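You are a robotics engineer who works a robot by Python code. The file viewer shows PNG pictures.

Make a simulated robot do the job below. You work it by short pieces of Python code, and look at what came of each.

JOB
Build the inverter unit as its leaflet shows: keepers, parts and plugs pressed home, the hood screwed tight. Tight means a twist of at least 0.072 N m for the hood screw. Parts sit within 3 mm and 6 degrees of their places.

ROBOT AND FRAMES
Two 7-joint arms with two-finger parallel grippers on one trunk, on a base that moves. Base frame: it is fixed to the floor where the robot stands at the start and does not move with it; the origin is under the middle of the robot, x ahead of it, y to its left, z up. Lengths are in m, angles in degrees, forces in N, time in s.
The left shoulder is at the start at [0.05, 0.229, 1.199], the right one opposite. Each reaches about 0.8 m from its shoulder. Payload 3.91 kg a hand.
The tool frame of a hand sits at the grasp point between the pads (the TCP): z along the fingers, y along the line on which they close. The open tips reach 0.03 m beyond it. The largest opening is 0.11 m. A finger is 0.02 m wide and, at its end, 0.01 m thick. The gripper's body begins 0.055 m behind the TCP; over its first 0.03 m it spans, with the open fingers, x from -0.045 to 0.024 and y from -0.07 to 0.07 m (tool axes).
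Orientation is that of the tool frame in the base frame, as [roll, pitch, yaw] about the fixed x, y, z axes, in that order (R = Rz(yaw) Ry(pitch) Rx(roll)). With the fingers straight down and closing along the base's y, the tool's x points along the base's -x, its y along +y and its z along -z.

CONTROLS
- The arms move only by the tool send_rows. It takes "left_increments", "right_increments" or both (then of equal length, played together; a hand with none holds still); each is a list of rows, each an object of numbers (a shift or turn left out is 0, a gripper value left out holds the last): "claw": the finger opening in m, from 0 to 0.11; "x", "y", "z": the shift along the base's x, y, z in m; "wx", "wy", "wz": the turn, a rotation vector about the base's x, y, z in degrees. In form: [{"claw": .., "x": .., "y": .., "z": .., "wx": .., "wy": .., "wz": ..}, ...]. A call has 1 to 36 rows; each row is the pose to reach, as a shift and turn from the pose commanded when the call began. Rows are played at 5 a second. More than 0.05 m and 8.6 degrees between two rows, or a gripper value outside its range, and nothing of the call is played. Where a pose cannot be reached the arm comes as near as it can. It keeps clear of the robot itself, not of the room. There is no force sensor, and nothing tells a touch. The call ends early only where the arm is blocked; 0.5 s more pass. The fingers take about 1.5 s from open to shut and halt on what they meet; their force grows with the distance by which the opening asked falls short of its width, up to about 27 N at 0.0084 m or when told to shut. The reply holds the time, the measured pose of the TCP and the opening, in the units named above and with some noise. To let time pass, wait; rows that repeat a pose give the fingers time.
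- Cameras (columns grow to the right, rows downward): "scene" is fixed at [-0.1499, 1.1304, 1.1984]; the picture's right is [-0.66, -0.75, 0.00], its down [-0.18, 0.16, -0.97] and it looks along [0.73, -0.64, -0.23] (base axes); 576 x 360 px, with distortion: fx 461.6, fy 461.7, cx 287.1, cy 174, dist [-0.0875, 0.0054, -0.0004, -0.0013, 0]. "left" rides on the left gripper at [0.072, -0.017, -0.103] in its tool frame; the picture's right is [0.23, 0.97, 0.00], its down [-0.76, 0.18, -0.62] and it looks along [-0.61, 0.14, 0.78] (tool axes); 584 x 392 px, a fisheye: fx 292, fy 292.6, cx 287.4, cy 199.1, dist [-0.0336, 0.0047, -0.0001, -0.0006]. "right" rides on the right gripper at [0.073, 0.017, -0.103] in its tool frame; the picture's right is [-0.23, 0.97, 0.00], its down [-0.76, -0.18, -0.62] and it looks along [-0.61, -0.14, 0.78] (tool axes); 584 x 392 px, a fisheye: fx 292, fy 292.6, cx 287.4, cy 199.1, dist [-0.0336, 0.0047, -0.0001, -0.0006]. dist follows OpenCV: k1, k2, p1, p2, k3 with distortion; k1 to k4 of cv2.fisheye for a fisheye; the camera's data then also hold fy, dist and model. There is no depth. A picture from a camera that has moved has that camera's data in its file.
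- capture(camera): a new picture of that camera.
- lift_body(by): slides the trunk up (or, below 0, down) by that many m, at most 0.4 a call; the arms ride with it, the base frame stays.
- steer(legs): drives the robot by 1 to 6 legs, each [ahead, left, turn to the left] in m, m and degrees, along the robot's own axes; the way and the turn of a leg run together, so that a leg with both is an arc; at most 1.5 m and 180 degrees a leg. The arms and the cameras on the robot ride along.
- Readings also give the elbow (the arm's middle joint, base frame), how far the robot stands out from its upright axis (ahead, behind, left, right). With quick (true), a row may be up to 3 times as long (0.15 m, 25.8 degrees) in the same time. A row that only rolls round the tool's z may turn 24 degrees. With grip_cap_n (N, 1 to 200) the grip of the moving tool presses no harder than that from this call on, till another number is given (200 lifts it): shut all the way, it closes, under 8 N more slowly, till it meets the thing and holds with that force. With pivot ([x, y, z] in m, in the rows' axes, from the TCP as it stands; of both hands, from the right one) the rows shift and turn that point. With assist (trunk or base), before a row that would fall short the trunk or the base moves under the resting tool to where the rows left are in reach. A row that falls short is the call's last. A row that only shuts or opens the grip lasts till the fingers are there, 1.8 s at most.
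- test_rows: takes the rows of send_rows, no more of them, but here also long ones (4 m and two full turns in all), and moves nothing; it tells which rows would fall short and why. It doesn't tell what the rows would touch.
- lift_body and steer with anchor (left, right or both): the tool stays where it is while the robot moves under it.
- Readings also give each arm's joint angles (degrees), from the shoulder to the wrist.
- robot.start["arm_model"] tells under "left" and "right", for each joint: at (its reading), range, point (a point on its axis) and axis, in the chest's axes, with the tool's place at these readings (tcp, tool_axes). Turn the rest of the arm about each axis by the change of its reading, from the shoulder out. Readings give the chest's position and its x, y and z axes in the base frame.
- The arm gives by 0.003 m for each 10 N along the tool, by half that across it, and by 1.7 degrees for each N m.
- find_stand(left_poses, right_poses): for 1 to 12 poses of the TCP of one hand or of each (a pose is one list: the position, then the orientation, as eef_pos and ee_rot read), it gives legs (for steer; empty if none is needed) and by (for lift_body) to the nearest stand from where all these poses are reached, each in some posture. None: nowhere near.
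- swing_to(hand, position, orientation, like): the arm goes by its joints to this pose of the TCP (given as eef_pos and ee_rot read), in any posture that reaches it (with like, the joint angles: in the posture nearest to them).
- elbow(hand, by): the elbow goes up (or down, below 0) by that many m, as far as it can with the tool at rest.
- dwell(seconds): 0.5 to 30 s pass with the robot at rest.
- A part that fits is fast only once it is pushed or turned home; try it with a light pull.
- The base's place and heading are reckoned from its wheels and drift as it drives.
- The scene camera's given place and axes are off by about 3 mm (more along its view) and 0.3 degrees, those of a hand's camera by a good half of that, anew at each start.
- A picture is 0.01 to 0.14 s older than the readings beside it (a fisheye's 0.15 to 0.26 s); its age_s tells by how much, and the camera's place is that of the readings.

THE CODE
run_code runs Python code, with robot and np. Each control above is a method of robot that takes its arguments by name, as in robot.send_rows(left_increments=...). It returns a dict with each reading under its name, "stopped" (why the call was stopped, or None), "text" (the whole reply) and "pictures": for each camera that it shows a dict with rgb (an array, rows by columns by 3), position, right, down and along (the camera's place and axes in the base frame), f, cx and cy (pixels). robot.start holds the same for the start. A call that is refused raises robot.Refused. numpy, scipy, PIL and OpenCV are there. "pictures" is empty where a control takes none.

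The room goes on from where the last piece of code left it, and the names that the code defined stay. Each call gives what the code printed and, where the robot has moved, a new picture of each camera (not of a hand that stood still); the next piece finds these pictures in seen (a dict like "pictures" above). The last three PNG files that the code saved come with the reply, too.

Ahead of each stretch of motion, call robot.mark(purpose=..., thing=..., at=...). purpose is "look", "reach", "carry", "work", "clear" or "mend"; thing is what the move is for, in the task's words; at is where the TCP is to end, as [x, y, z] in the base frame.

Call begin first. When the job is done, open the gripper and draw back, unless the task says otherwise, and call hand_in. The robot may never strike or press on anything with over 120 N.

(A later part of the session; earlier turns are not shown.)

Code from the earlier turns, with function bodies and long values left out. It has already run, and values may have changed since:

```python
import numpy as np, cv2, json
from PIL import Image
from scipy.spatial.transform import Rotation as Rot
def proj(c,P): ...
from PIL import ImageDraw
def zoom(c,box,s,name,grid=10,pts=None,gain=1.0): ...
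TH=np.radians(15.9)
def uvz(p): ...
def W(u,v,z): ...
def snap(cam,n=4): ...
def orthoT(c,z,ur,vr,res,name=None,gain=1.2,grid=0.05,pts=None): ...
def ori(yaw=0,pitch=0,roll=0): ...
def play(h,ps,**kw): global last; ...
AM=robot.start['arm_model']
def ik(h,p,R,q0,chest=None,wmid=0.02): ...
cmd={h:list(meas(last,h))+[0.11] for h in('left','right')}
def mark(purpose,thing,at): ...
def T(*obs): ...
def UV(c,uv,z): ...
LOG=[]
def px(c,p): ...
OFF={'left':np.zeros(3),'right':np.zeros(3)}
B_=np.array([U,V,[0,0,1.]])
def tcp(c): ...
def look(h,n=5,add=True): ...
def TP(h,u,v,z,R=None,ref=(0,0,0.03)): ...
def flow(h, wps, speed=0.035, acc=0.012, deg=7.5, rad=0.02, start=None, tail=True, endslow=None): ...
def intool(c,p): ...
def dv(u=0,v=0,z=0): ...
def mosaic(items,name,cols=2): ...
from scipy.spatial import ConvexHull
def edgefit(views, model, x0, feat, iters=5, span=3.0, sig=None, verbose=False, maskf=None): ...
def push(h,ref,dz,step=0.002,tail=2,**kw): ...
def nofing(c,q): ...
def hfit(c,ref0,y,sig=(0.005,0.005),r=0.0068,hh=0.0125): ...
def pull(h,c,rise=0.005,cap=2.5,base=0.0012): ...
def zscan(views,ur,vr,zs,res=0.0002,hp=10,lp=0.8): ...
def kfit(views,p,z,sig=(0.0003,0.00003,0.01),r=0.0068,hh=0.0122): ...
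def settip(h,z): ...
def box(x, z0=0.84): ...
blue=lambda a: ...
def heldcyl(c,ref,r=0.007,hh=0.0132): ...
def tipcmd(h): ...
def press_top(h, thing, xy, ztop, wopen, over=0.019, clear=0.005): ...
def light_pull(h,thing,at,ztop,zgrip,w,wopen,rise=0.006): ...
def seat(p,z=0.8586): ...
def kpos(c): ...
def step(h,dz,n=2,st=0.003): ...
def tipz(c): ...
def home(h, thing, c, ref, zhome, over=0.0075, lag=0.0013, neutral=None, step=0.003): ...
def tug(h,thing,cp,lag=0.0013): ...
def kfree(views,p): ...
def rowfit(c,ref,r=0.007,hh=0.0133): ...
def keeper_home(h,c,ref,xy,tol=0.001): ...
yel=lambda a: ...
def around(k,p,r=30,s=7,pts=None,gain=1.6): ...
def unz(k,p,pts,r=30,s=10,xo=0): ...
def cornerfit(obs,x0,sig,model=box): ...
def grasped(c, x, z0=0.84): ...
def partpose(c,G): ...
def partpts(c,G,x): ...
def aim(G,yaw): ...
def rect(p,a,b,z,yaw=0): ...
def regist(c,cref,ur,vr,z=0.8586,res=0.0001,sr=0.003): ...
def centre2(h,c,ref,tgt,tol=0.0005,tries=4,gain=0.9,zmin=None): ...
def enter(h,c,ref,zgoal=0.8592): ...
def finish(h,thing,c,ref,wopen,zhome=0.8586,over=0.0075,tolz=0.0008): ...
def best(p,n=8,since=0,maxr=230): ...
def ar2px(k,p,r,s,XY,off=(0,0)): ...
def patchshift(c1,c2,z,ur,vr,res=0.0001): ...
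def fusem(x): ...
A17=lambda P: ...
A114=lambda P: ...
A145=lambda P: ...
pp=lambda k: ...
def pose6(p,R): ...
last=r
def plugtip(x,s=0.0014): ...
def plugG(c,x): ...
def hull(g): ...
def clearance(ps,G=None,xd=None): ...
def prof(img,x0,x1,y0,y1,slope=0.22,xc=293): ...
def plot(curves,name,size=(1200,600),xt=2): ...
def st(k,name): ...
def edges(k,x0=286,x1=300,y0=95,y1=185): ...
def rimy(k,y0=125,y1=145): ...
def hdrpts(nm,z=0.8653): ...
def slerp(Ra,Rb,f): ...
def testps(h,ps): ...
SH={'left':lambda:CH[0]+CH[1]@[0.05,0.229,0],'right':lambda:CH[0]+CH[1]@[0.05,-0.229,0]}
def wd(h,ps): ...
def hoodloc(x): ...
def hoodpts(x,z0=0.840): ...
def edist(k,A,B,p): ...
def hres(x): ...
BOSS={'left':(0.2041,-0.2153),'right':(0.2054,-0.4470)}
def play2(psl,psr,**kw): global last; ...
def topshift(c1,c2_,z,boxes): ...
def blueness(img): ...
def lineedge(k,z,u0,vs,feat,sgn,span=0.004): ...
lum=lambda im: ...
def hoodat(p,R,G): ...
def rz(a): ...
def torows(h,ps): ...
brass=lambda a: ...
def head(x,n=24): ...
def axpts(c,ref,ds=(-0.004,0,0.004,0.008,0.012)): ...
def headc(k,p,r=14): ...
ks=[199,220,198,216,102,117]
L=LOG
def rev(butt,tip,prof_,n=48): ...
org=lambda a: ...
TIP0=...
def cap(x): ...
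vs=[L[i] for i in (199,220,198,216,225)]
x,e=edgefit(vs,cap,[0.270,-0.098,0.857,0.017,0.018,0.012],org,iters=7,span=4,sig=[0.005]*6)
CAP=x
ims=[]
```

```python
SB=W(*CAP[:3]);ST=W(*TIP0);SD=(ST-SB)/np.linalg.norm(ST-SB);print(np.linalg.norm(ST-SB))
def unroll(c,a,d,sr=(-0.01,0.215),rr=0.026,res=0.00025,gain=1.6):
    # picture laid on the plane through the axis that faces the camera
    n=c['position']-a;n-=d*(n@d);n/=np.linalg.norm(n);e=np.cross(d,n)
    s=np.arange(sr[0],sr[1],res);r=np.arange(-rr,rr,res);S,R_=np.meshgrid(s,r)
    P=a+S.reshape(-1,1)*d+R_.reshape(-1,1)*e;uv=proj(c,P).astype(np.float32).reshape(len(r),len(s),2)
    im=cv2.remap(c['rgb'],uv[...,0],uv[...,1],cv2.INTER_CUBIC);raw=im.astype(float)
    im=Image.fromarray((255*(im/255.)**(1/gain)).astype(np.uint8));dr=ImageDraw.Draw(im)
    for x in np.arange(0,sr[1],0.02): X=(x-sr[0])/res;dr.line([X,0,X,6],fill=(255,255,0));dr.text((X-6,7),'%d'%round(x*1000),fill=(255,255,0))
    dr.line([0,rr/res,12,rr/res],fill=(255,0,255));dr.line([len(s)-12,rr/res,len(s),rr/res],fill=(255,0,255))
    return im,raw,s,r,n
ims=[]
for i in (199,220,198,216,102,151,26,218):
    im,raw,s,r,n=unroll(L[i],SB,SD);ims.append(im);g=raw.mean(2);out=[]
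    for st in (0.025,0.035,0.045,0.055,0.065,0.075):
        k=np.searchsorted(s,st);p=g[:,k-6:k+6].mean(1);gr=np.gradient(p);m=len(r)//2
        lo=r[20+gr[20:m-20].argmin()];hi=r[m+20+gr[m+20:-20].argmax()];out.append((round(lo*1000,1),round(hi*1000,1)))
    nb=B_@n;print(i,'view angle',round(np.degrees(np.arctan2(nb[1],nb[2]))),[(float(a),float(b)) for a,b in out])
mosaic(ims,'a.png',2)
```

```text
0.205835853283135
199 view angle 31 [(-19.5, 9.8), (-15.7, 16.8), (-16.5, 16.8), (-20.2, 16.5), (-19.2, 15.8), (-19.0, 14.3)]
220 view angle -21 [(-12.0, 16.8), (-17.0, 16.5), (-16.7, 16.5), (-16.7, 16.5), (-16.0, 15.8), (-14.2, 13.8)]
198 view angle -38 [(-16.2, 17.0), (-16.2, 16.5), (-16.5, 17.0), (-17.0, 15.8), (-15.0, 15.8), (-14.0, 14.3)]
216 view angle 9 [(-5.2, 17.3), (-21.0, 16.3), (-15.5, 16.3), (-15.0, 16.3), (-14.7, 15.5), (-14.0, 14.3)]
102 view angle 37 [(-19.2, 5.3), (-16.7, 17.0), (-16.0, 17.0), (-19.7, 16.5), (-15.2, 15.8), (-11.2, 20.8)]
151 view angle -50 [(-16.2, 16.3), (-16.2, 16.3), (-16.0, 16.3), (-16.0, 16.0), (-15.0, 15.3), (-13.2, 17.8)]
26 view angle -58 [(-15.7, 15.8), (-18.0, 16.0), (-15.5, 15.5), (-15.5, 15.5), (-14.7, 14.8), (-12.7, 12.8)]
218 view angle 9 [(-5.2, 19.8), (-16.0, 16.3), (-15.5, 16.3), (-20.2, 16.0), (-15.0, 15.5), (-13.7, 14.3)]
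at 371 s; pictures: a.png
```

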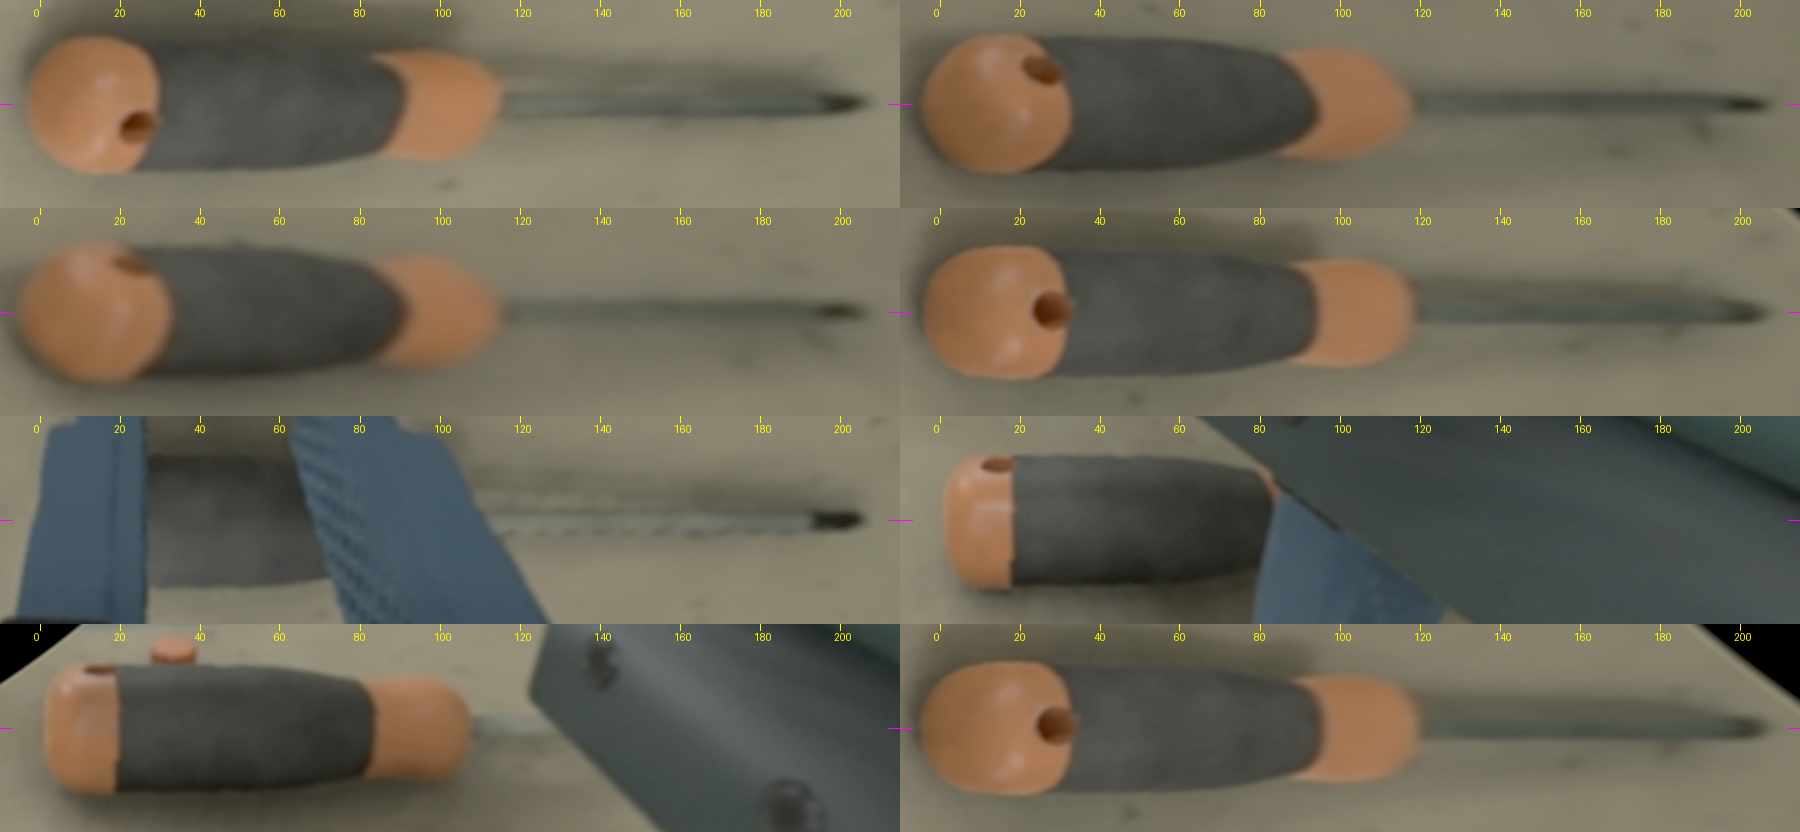

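```python
print(AM['right']['range'])
SG=0.062
G0=uvz(SB+SD*SG);print('grip point',G0)
RP=ori(-0.3,-3.45);print('check',RP.inv().apply(SD).round(3))
REFL=np.array([0,0,0.0198])
pk=TP('left',*G0,RP,ref=REFL);print('tips',uvz(pk+RP.apply([0,0,0.03])))
tp=uvz(cmd['left'][0]+cmd['left'][1].apply([0,0,0.03]));print(tp)
ps=flow('left',[(cmd['left'][0]+[0,0,0.066],None,None),(TP('left',0.315,-0.14,0.935,ori(-8,-3)),ori(-8,-3),0.058),(pk+[0,0,0.055],RP,None),(pk,RP,None)],rad=0.028,endslow=0.005)
print(len(ps),testps('left',ps),wd('left',ps).max())
for p,R,g in ps: print(uvz(p+R.apply([0,0,0.03])).round(3),round(g,3))
PSPICK=ps
# driving poses for right
for b in ('left','right'):
  for yaw in (-90,60,-240):
    R=ori(yaw,0);p=TP('right',*BOSS[b],0.868+0.164,R)
    print(b,yaw,wd('right',[(p,R,0)]),ik('right',p,R,[72,62,-81,98,-59,61,-9-(yaw+90)],chest=(np.array(last['chest position']),np.array(last['chest axes']).T)))
```

```text
[[-66.0, 170.0], [-23.0, 147.0], [-147.0, 147.0], [2.0, 144.0], [-164.0, 164.0], [-115.0, 115.0], [-172.0, 172.0]]
grip point [ 0.3315 -0.098   0.8537]
check [-1.  0. -0.]
tips [ 0.3312 -0.098   0.8435]
[ 0.2058 -0.45    0.8687]
every row is in reach
22 True 0.552
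[ 0.206 -0.45   0.88 ] 0.016
[ 0.206 -0.45   0.904] 0.016
[ 0.208 -0.443  0.93 ] 0.016
[ 0.217 -0.419  0.935] 0.02
[ 0.227 -0.391  0.935] 0.02
[ 0.237 -0.363  0.935] 0.028
[ 0.246 -0.335  0.935] 0.028
[ 0.256 -0.307  0.935] 0.035
[ 0.266 -0.279  0.935] 0.035
[ 0.276 -0.251  0.935] 0.043
[ 0.286 -0.223  0.935] 0.043
[ 0.296 -0.195  0.935] 0.051
[ 0.306 -0.167  0.935] 0.051
[ 0.316 -0.14   0.93 ] 0.058
[ 0.324 -0.117  0.915] 0.058
[ 0.329 -0.103  0.896] 0.058
[ 0.331 -0.098  0.878] 0.058
[ 0.331 -0.098  0.862] 0.058
[ 0.331 -0.098  0.851] 0.058
[ 0.331 -0.098  0.845] 0.058
[ 0.331 -0.098  0.844] 0.058
[ 0.331 -0.098  0.844] 0.058
left -90 [0.576] (array([ 90., -23., -90.,  55., -91.,  87., -12.]), 1.29)
left 60 [0.576] (array([  90.,  -23.,  -90.,   55.,  -91.,   87., -162.]), 1.3)
left -240 [0.576] (array([ 90., -23., -90.,  55., -91.,  87., 138.]), 1.29)
right -90 [0.424] (array([ 100.,   17., -103.,   99.,  -81.,   79.,  -10.]), 0.0)
right 60 [0.424] (array([  98.,   18., -100.,   99.,  -84.,   82., -160.]), 0.0)
right -240 [0.424] (array([ 103.,   17., -105.,   99.,  -80.,   77.,  140.]), 0.0)
at 371 s; pictures: scene
```

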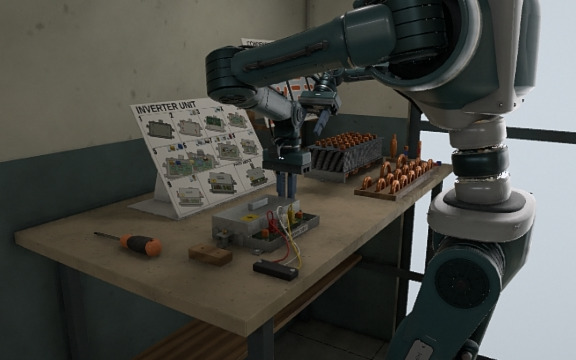

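```python
def pose6(p,R): return [float(x) for x in p]+[float(x) for x in R.as_euler('xyz',degrees=True)]
rp=[pose6(TP('right',*BOSS[b],z,ori(y,0)),ori(y,0)) for b in BOSS for y in (-90,60,-240) for z in (1.028,1.07)]
print(robot.find_stand(right_poses=rp)['text'])
R=ori(-90,0);print(testps('right',[(TP('right',*BOSS['left'],1.032,R),R,0.03)]))
cp=np.array(last['chest position']);cR=np.array(last['chest axes']).T
print('chest',uvz(cp),'base',uvz(np.r_[last['robot x, y, heading'][:2],0]),np.degrees(TH))
for dvv,dth in ((0.03,0),(0.05,0),(0.07,0),(0,5),(0,8),(0,12),(0.03,5)):
    ch=(cp+dv(0,dvv,0),Rot.from_euler('z',dth,degrees=True).as_matrix()@cR)
    print(dvv,dth,[ik('right',TP('right',*BOSS[b],1.032,R),R,[90,0,-90,70,-91,87,-12],chest=ch) for b in BOSS])
sc=snap('scene',4);zoom(sc,(0,0,576,360),3,'a.png',40,gain=2.0)
print(robot.start['stands out'])
zoom(robot.start['pictures']['scene'],(0,0,576,360),3,'b.png',40,gain=2.0)
```

```text
legs: [[0.0, 0.0, 30.0]]
by: -0.1
right hand would fall short: row 1 (row 1: the arm would meet the other arm; short by 0.287 m and 31.0 degrees; no clear posture reaches the last pose from here; it does with the base 0.0 m ahead and 0.1 to the left and the trunk moved by -0.15; with assist the robot looks for a place from which the rows are in reach)
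False
chest [-0.2124 -0.4311  1.2542] base [-0.2083 -0.4301  0.    ] 15.9
0.03 0 [(array([ 94., -21., -96.,  58., -83.,  86., -12.]), 0.0), (array([ 101.,   23., -103.,  103.,  -82.,   80.,  -12.]), 0.0)]
0.05 0 [(array([ 95., -16., -97.,  64., -82.,  84., -11.]), 0.0), (array([ 100.,   26., -103.,  105.,  -83.,   80.,  -13.]), 0.0)]
0.07 0 [(array([ 96., -12., -98.,  69., -81.,  83.,  -9.]), 0.0), (array([ 100.,   30., -103.,  107.,  -84.,   80.,  -14.]), 0.0)]
0 5 [(array([ 94., -20., -96.,  55., -83.,  86., -11.]), 0.0), (array([ 101.,   24., -103.,  104.,  -83.,   80.,   -6.]), 0.0)]
0 8 [(array([ 95., -16., -97.,  59., -82.,  85.,  -8.]), 0.0), (array([ 101.,   28., -103.,  107.,  -83.,   80.,   -4.]), 0.0)]
0 12 [(array([ 96., -10., -98.,  65., -81.,  84.,  -4.]), 0.0), (array([ 100.,   34., -103.,  111.,  -84.,   81.,   -2.]), 0.0)]
0.03 5 [(array([ 95., -13., -98.,  65., -81.,  84.,  -8.]), 0.0), (array([ 101.,   30., -103.,  108.,  -84.,   80.,   -8.]), 0.0)]
[0.365, 0.295, 0.601, 0.571]
at 371 s; pictures: scene, a.png, b.png
```

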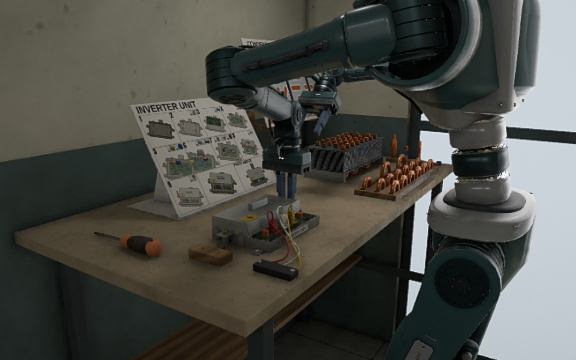

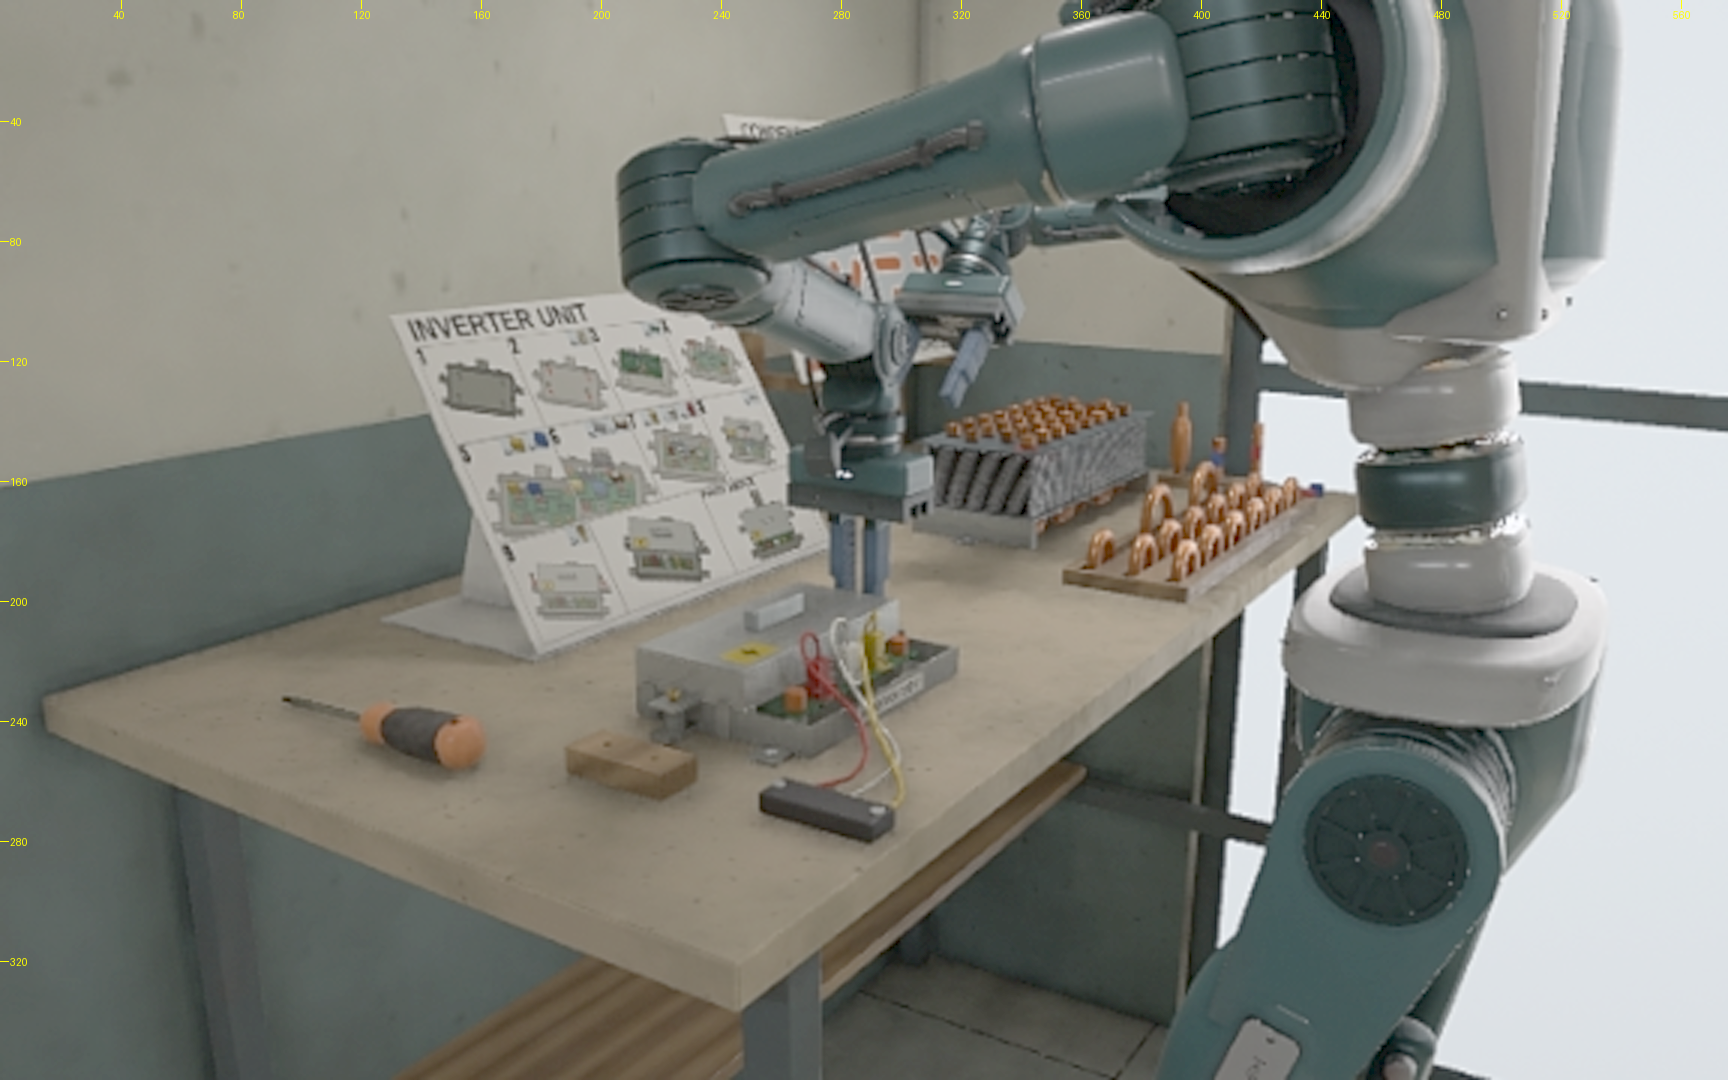

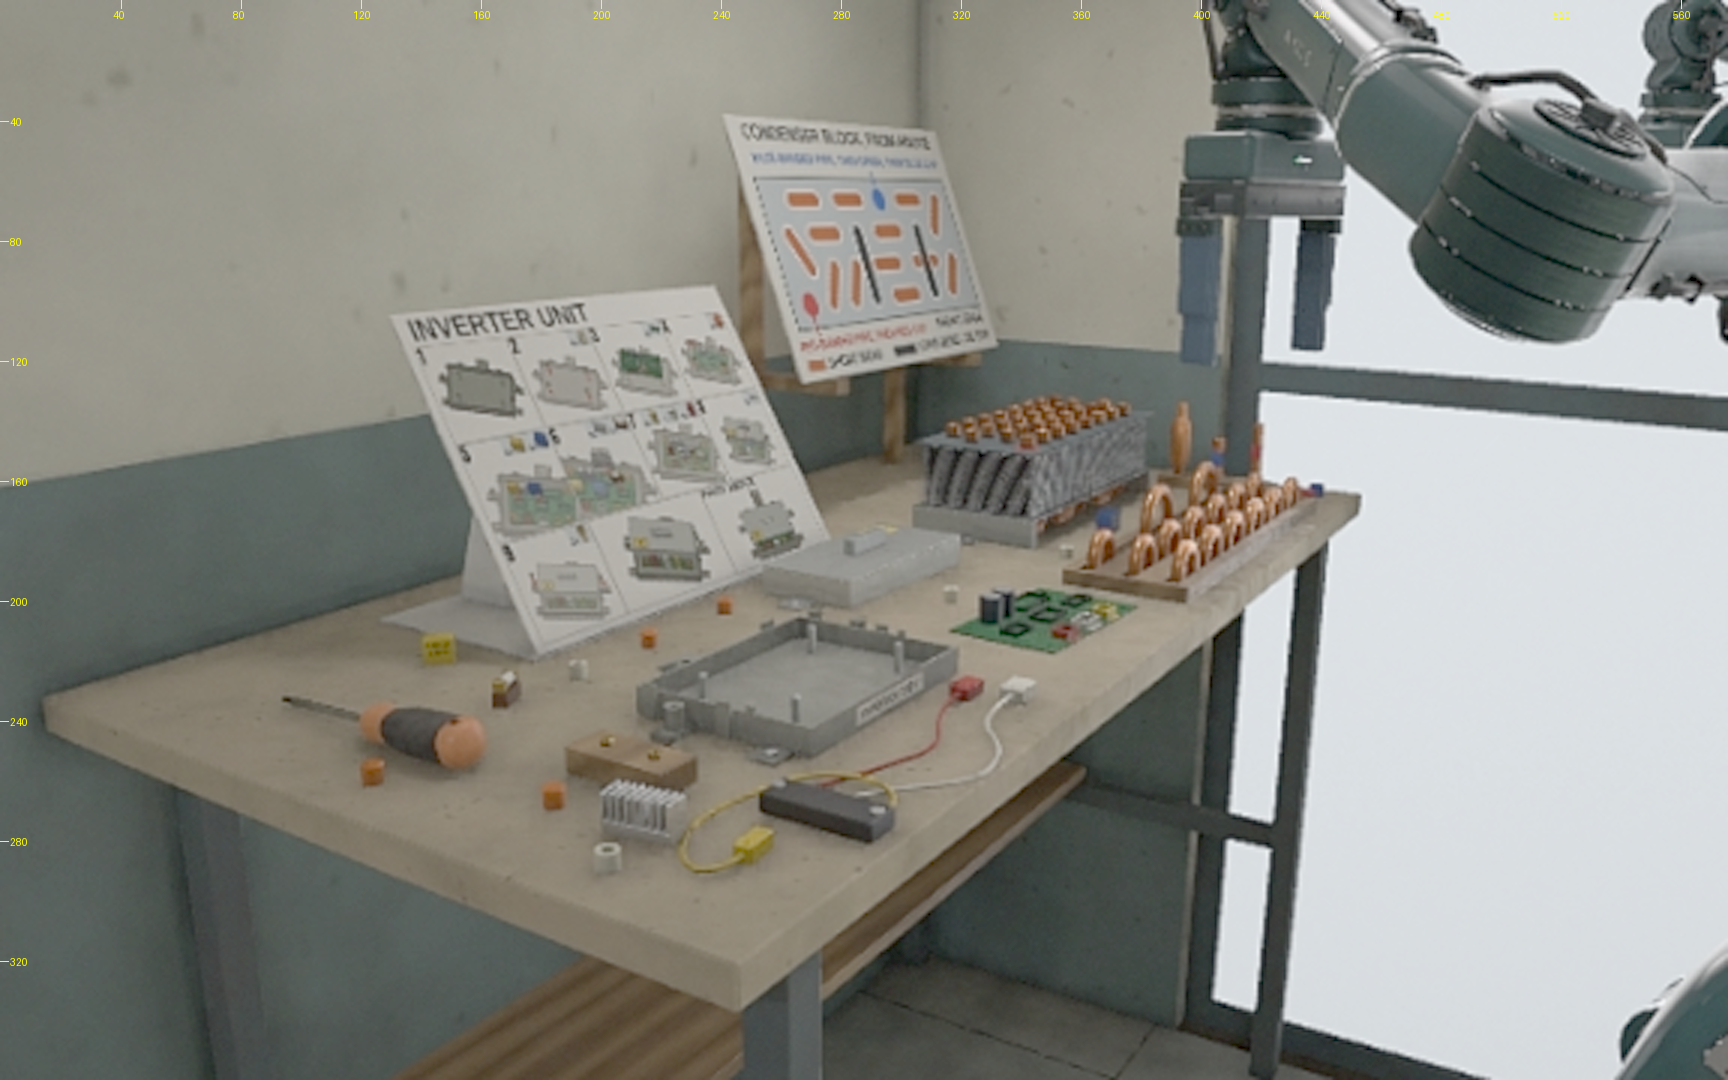

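```python
for q,z in (((246,320.5),0.84),((452,164),0.84),((15,232.5),0.84),((273,317),0.815),((247,338),0.815)): print(q,UV(sc,q,z))
print(SH, OFF)
```

```text
(246, 320.5) [0.0025 0.0011 0.84  ]
(452, 164) [ 0.0087 -1.2448  0.84  ]
(15, 232.5) [0.6452 0.0049 0.84  ]
(273, 317) [-0.0009 -0.0621  0.815 ]
(247, 338) [-0.0018  0.0055  0.815 ]
{'left': <function <lambda> at 0x7f7231dc0860>, 'right': <function <lambda> at 0x7f7231dc0680>} {'left': array([-2.88522393e-04, -8.21877656e-05,  0.00000000e+00]), 'right': array([ 0.00059045, -0.00024772,  0.0003    ])}
at 371 s; pictures: none, as the robot has not moved
```

```python
def vis(p,n=12):
    out=[]
    for i,k in enumerate(LOG):
        q=px(k,p);cp_=uvz(k['position']);lim=(205+(q[0]-90)*0.12) if k['h']=='left' else (255-(q[0]-100)*0.12)
        if not(5<q[0]<579 and 5<q[1]<392 and np.hypot(q[0]-287,q[1]-199)<310): continue
        if q[1]>lim and 60<q[0]<520: continue
        f=(cp_[2]-0.84)/(cp_[2]-p[2]);x=cp_+(np.array(p)-cp_)*f
        if x[0]>0 and x[1]<0: continue
        out.append((i,k['h'],q.round(0),cp_.round(2)))
    return out[:n]
for p in ((-0.208,-0.14,0.25),(0.0,-0.22,0.25),(-0.208,-0.72,0.25),(-0.3,-0.2,0.25)): print(p,vis(p,20))
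print(uvz(sc['position']))
ims=[Image.fromarray(robot.start['pictures'][h]['rgb']) for h in ('left','right')]
mosaic(ims,'a.png',2)
```

```text
(-0.208, -0.14, 0.25) [(190, 'left', array([392.,  18.]), array([ 0.04, -0.3 ,  1.09]))]
(0.0, -0.22, 0.25) []
(-0.208, -0.72, 0.25) []
(-0.3, -0.2, 0.25) [(187, 'left', array([379., 212.]), array([ 0.07, -0.06,  1.02])), (188, 'left', array([380., 212.]), array([ 0.06, -0.06,  0.99])), (189, 'left', array([381., 212.]), array([ 0.06, -0.06,  0.99]))]
[-0.3644  0.465   1.1984]
at 371 s; pictures: a.png
```

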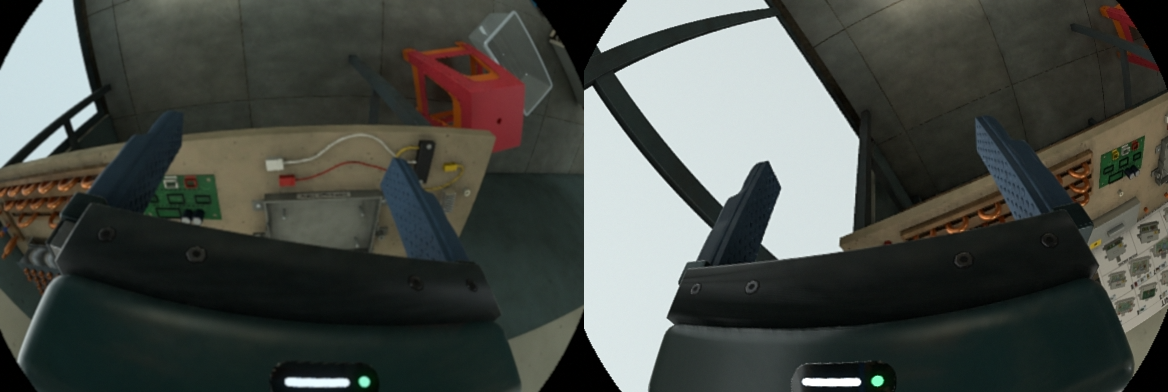

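```python
s0=robot.start['pictures']
zoom(s0['left'],(320,20,470,140),6,'b.png',10,gain=2.2)
mosaic([zoom(L[i],(0,0,584,392),1.5,'x.tmp.bmp',40,gain=2) for i in (190,187,198,191)],'a.png',2)
for q in ((349,57),(354,54),(357,60)): print(UV(s0['left'],q,0))
print(UV(s0['right'],(1071-584,27),0))
```

```text
[ 0.0399 -0.1229  0.    ]
[ 0.0256 -0.1014  0.    ]
[ 0.0524 -0.0876  0.    ]
[ 0.0458 -0.1234  0.    ]
at 371 s; pictures: b.png, a.png
```

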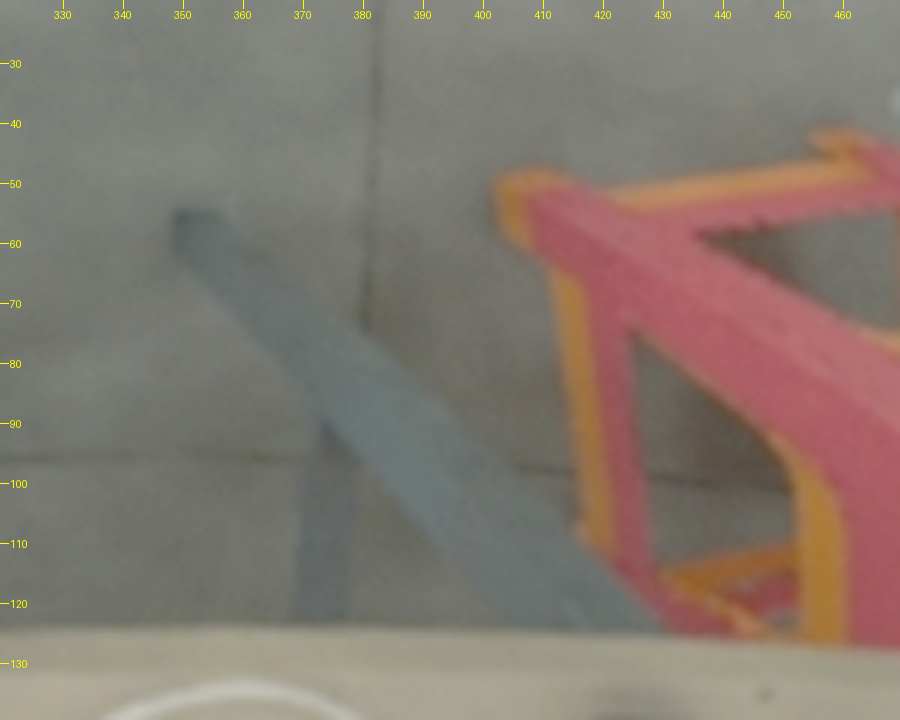

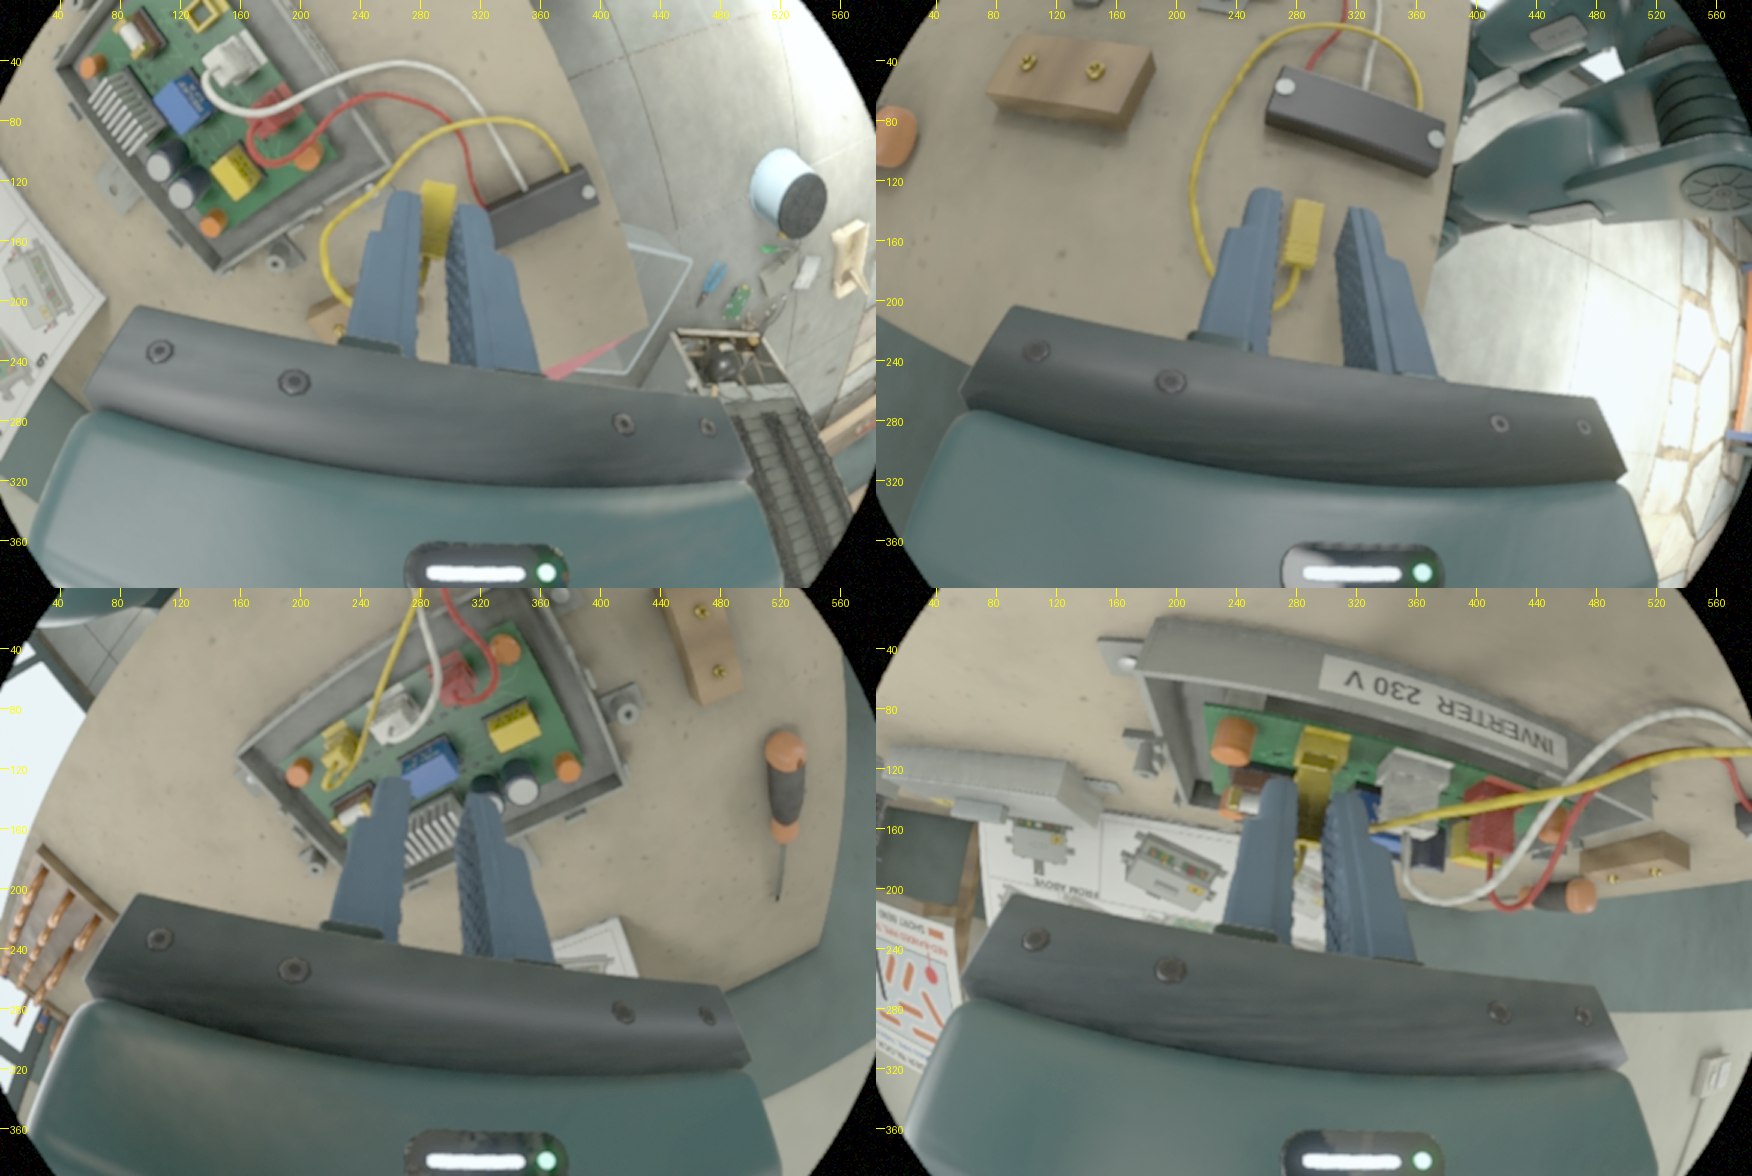

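```python
cand=[]
for i,k in enumerate(LOG):
    cp_=uvz(k['position']);n=0
    for a in np.arange(0,360,10):
        p=np.array([-0.208+0.29*np.cos(np.radians(a)),-0.43+0.29*np.sin(np.radians(a)),0.2]);q=px(k,p);lim=(205+(q[0]-90)*0.12) if k['h']=='left' else (255-(q[0]-100)*0.12)
        if not(5<q[0]<579 and 5<q[1]<392 and np.hypot(q[0]-287,q[1]-199)<310) or (q[1]>lim and 60<q[0]<520): continue
        x=cp_+(p-cp_)*(cp_[2]-0.81)/(cp_[2]-p[2])
        if x[0]>0 and x[1]<0: continue
        n+=1
    if n: cand.append((n,i,k['h'],cp_.round(2)))
cand.sort(key=lambda x:-x[0]);print(cand[:25])
circ=[(-0.208+0.295*np.cos(a),-0.43+0.295*np.sin(a)) for a in np.linspace(0,6.28,60)]+[(0.027,-0.125)]
sel=[];
for n,i,h,c_ in cand:
    if all(np.linalg.norm(c_-uvz(L[j]['position']))>0.06 for j in sel): sel.append(i)
print(sel)
mosaic([orthoT(L[i],0.2,(-0.65,0.15),(-0.85,0.0),0.002,gain=2,grid=0.1,pts=circ) for i in sel[:8]],'a.png',4)
```

```text
[(19, 187, 'left', array([ 0.07, -0.06,  1.02])), (17, 188, 'left', array([ 0.06, -0.06,  0.99])), (17, 189, 'left', array([ 0.06, -0.06,  0.99])), (10, 75, 'left', array([ 0.12, -0.19,  1.01])), (10, 76, 'left', array([ 0.12, -0.19,  1.  ])), (10, 78, 'left', array([ 0.12, -0.2 ,  1.  ])), (10, 80, 'left', array([ 0.12, -0.2 ,  1.  ])), (10, 81, 'left', array([ 0.12, -0.2 ,  1.  ])), (10, 82, 'left', array([ 0.12, -0.2 ,  1.01])), (10, 83, 'left', array([ 0.12, -0.2 ,  1.  ])), (10, 84, 'left', array([ 0.12, -0.2 ,  1.  ])), (10, 85, 'left', array([ 0.12, -0.2 ,  1.  ])), (10, 87, 'left', array([ 0.12, -0.2 ,  1.  ])), (10, 88, 'left', array([ 0.12, -0.2 ,  1.  ])), (10, 93, 'left', array([ 0.12, -0.2 ,  1.  ])), (10, 94, 'left', array([ 0.12, -0.2 ,  1.  ])), (10, 95, 'left', array([ 0.12, -0.2 ,  1.  ])), (10, 96, 'left', array([ 0.12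, -0.2 ,  1.  ])), (10, 97, 'left', array([ 0.12, -0.2 ,  1.  ])), (10, 98, 'left', array([ 0.12, -0.2 ,  1.  ])), (10, 99, 'left', array([ 0.12, -0.2 ,  1.  ])), (10, 101, 'left', array([ 0.12, -0.19,  1.  ])), (10, 175, 'left', array([ 0.06, -0.36,  0.99])), (10, 176, 'left', array([ 0.05, -0.36,  0.99])), (9, 77, 'left', array([ 0.12, -0.19,  0.99]))]
[187, 75, 175, 112, 161, 228, 190, 225, 220]
at 371 s; pictures: a.png
```

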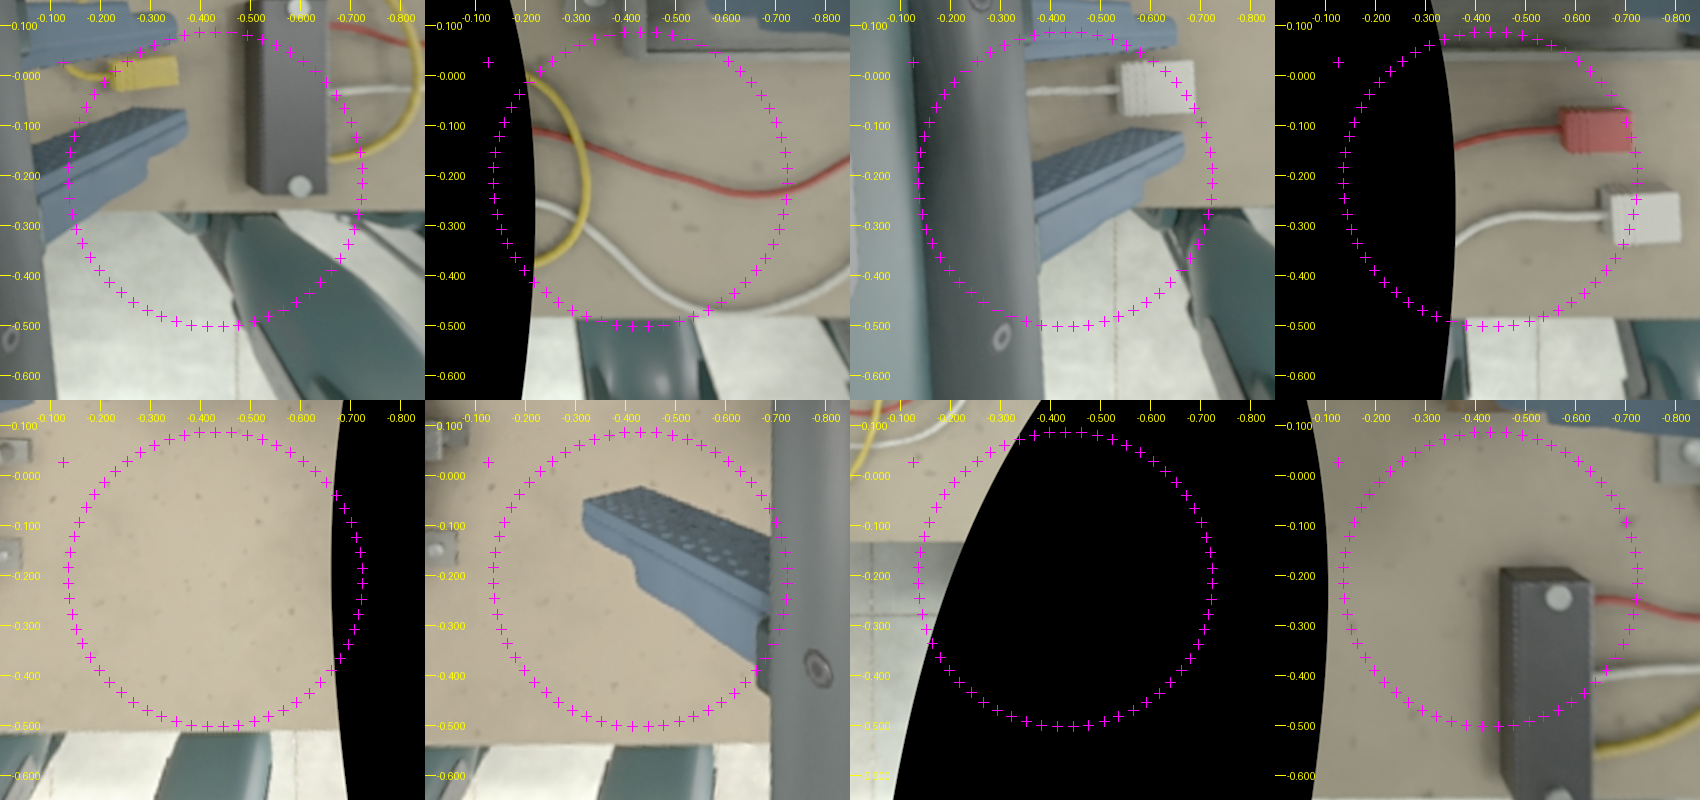

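```python
mark('reach','screwdriver',pk)
if testps('left',PSPICK):
    play('left',PSPICK,grip_cap_n=200)
    c=look('left')
    print('axis in tool',intool(c,G0).round(4), tcp(c)[1].inv().apply(SD).round(4))
    zoom(c,(150,0,450,260),4,'a.png',20,gain=1.6)
```

```text
every row is in reach
left t 375.9 uvz [ 0.3319 -0.0989  0.8734] err mm [-1.1 -0.9 -0.1] rot err [ 0.1  0.1 -0.4] grip 0.0584 stop None q [72.8, 39.7, -97.7, 58.9, 89.3, -70.3, 19.4]
  view 236 left (26, 0.11, array([0.26, 0.23, 0.11]))   tip [ 0.3298 -0.0979  0.8445] tip-cmd mm [-1.4  0.1  1. ] deg [-0.12  0.04 -0.42]
axis in tool [-0.0011 -0.0001  0.0208] [-1.0e+00  7.9e-03 -9.0e-04]
at 376 s; pictures: scene, left, a.png
```

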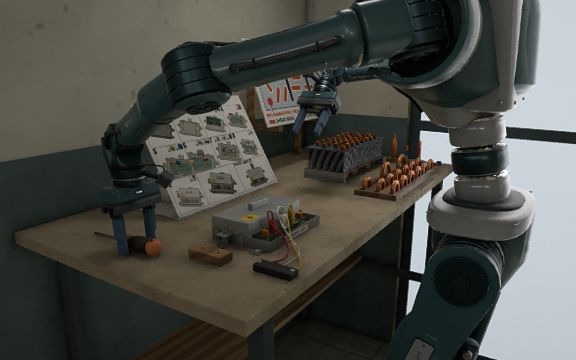

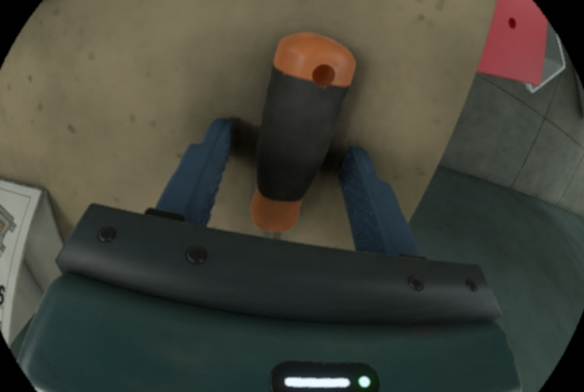

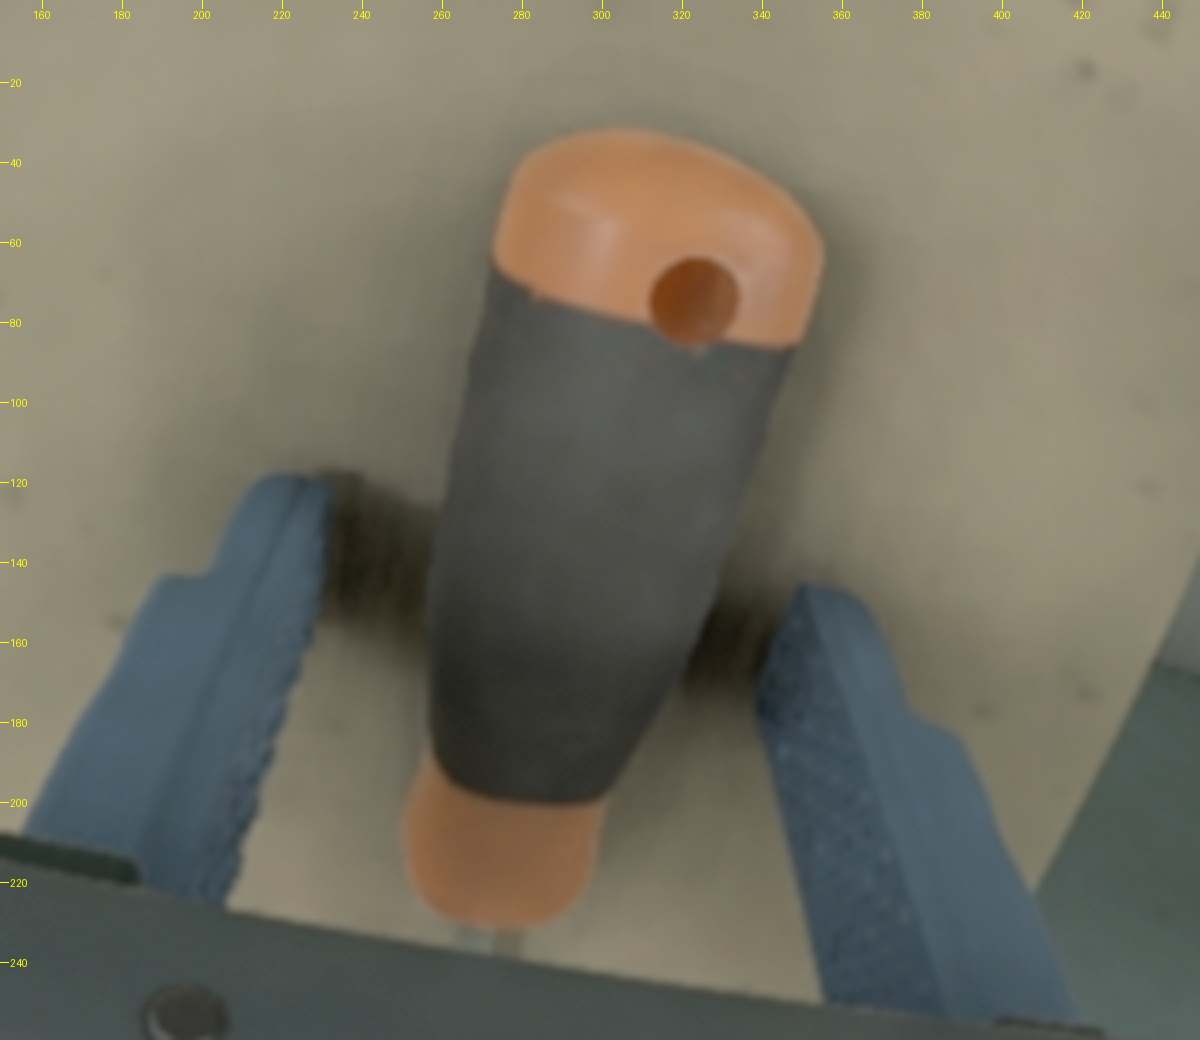

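```python
CPRE=c;PICKPOSE=[cmd['left'][0].copy(),cmd['left'][1]]
play('left',[(cmd['left'][0],cmd['left'][1],0.0)])
c=look('left');CGR=c
a=zoom(CPRE,(220,10,390,250),4,'x.tmp.bmp',20,gain=1.8);b=zoom(c,(220,10,390,250),4,'x.tmp.bmp',20,gain=1.8);mosaic([a,b],'a.png',2)
```

```text
left t 376.7 uvz [ 0.3318 -0.0989  0.8734] err mm [-1.2 -0.9 -0.1] rot err [ 0.1  0.1 -0.4] grip 0.0321 stop None q [72.8, 39.7, -97.7, 58.9, 89.2, -70.3, 19.4]
  view 237 left (34, 0.09, array([0.22, 0.17, 0.1 ]))   tip [ 0.3303 -0.0986  0.8434] tip-cmd mm [-0.9 -0.6 -0.1] deg [-0.07 -0.   -0.44]
at 377 s; pictures: scene, left, a.png
```

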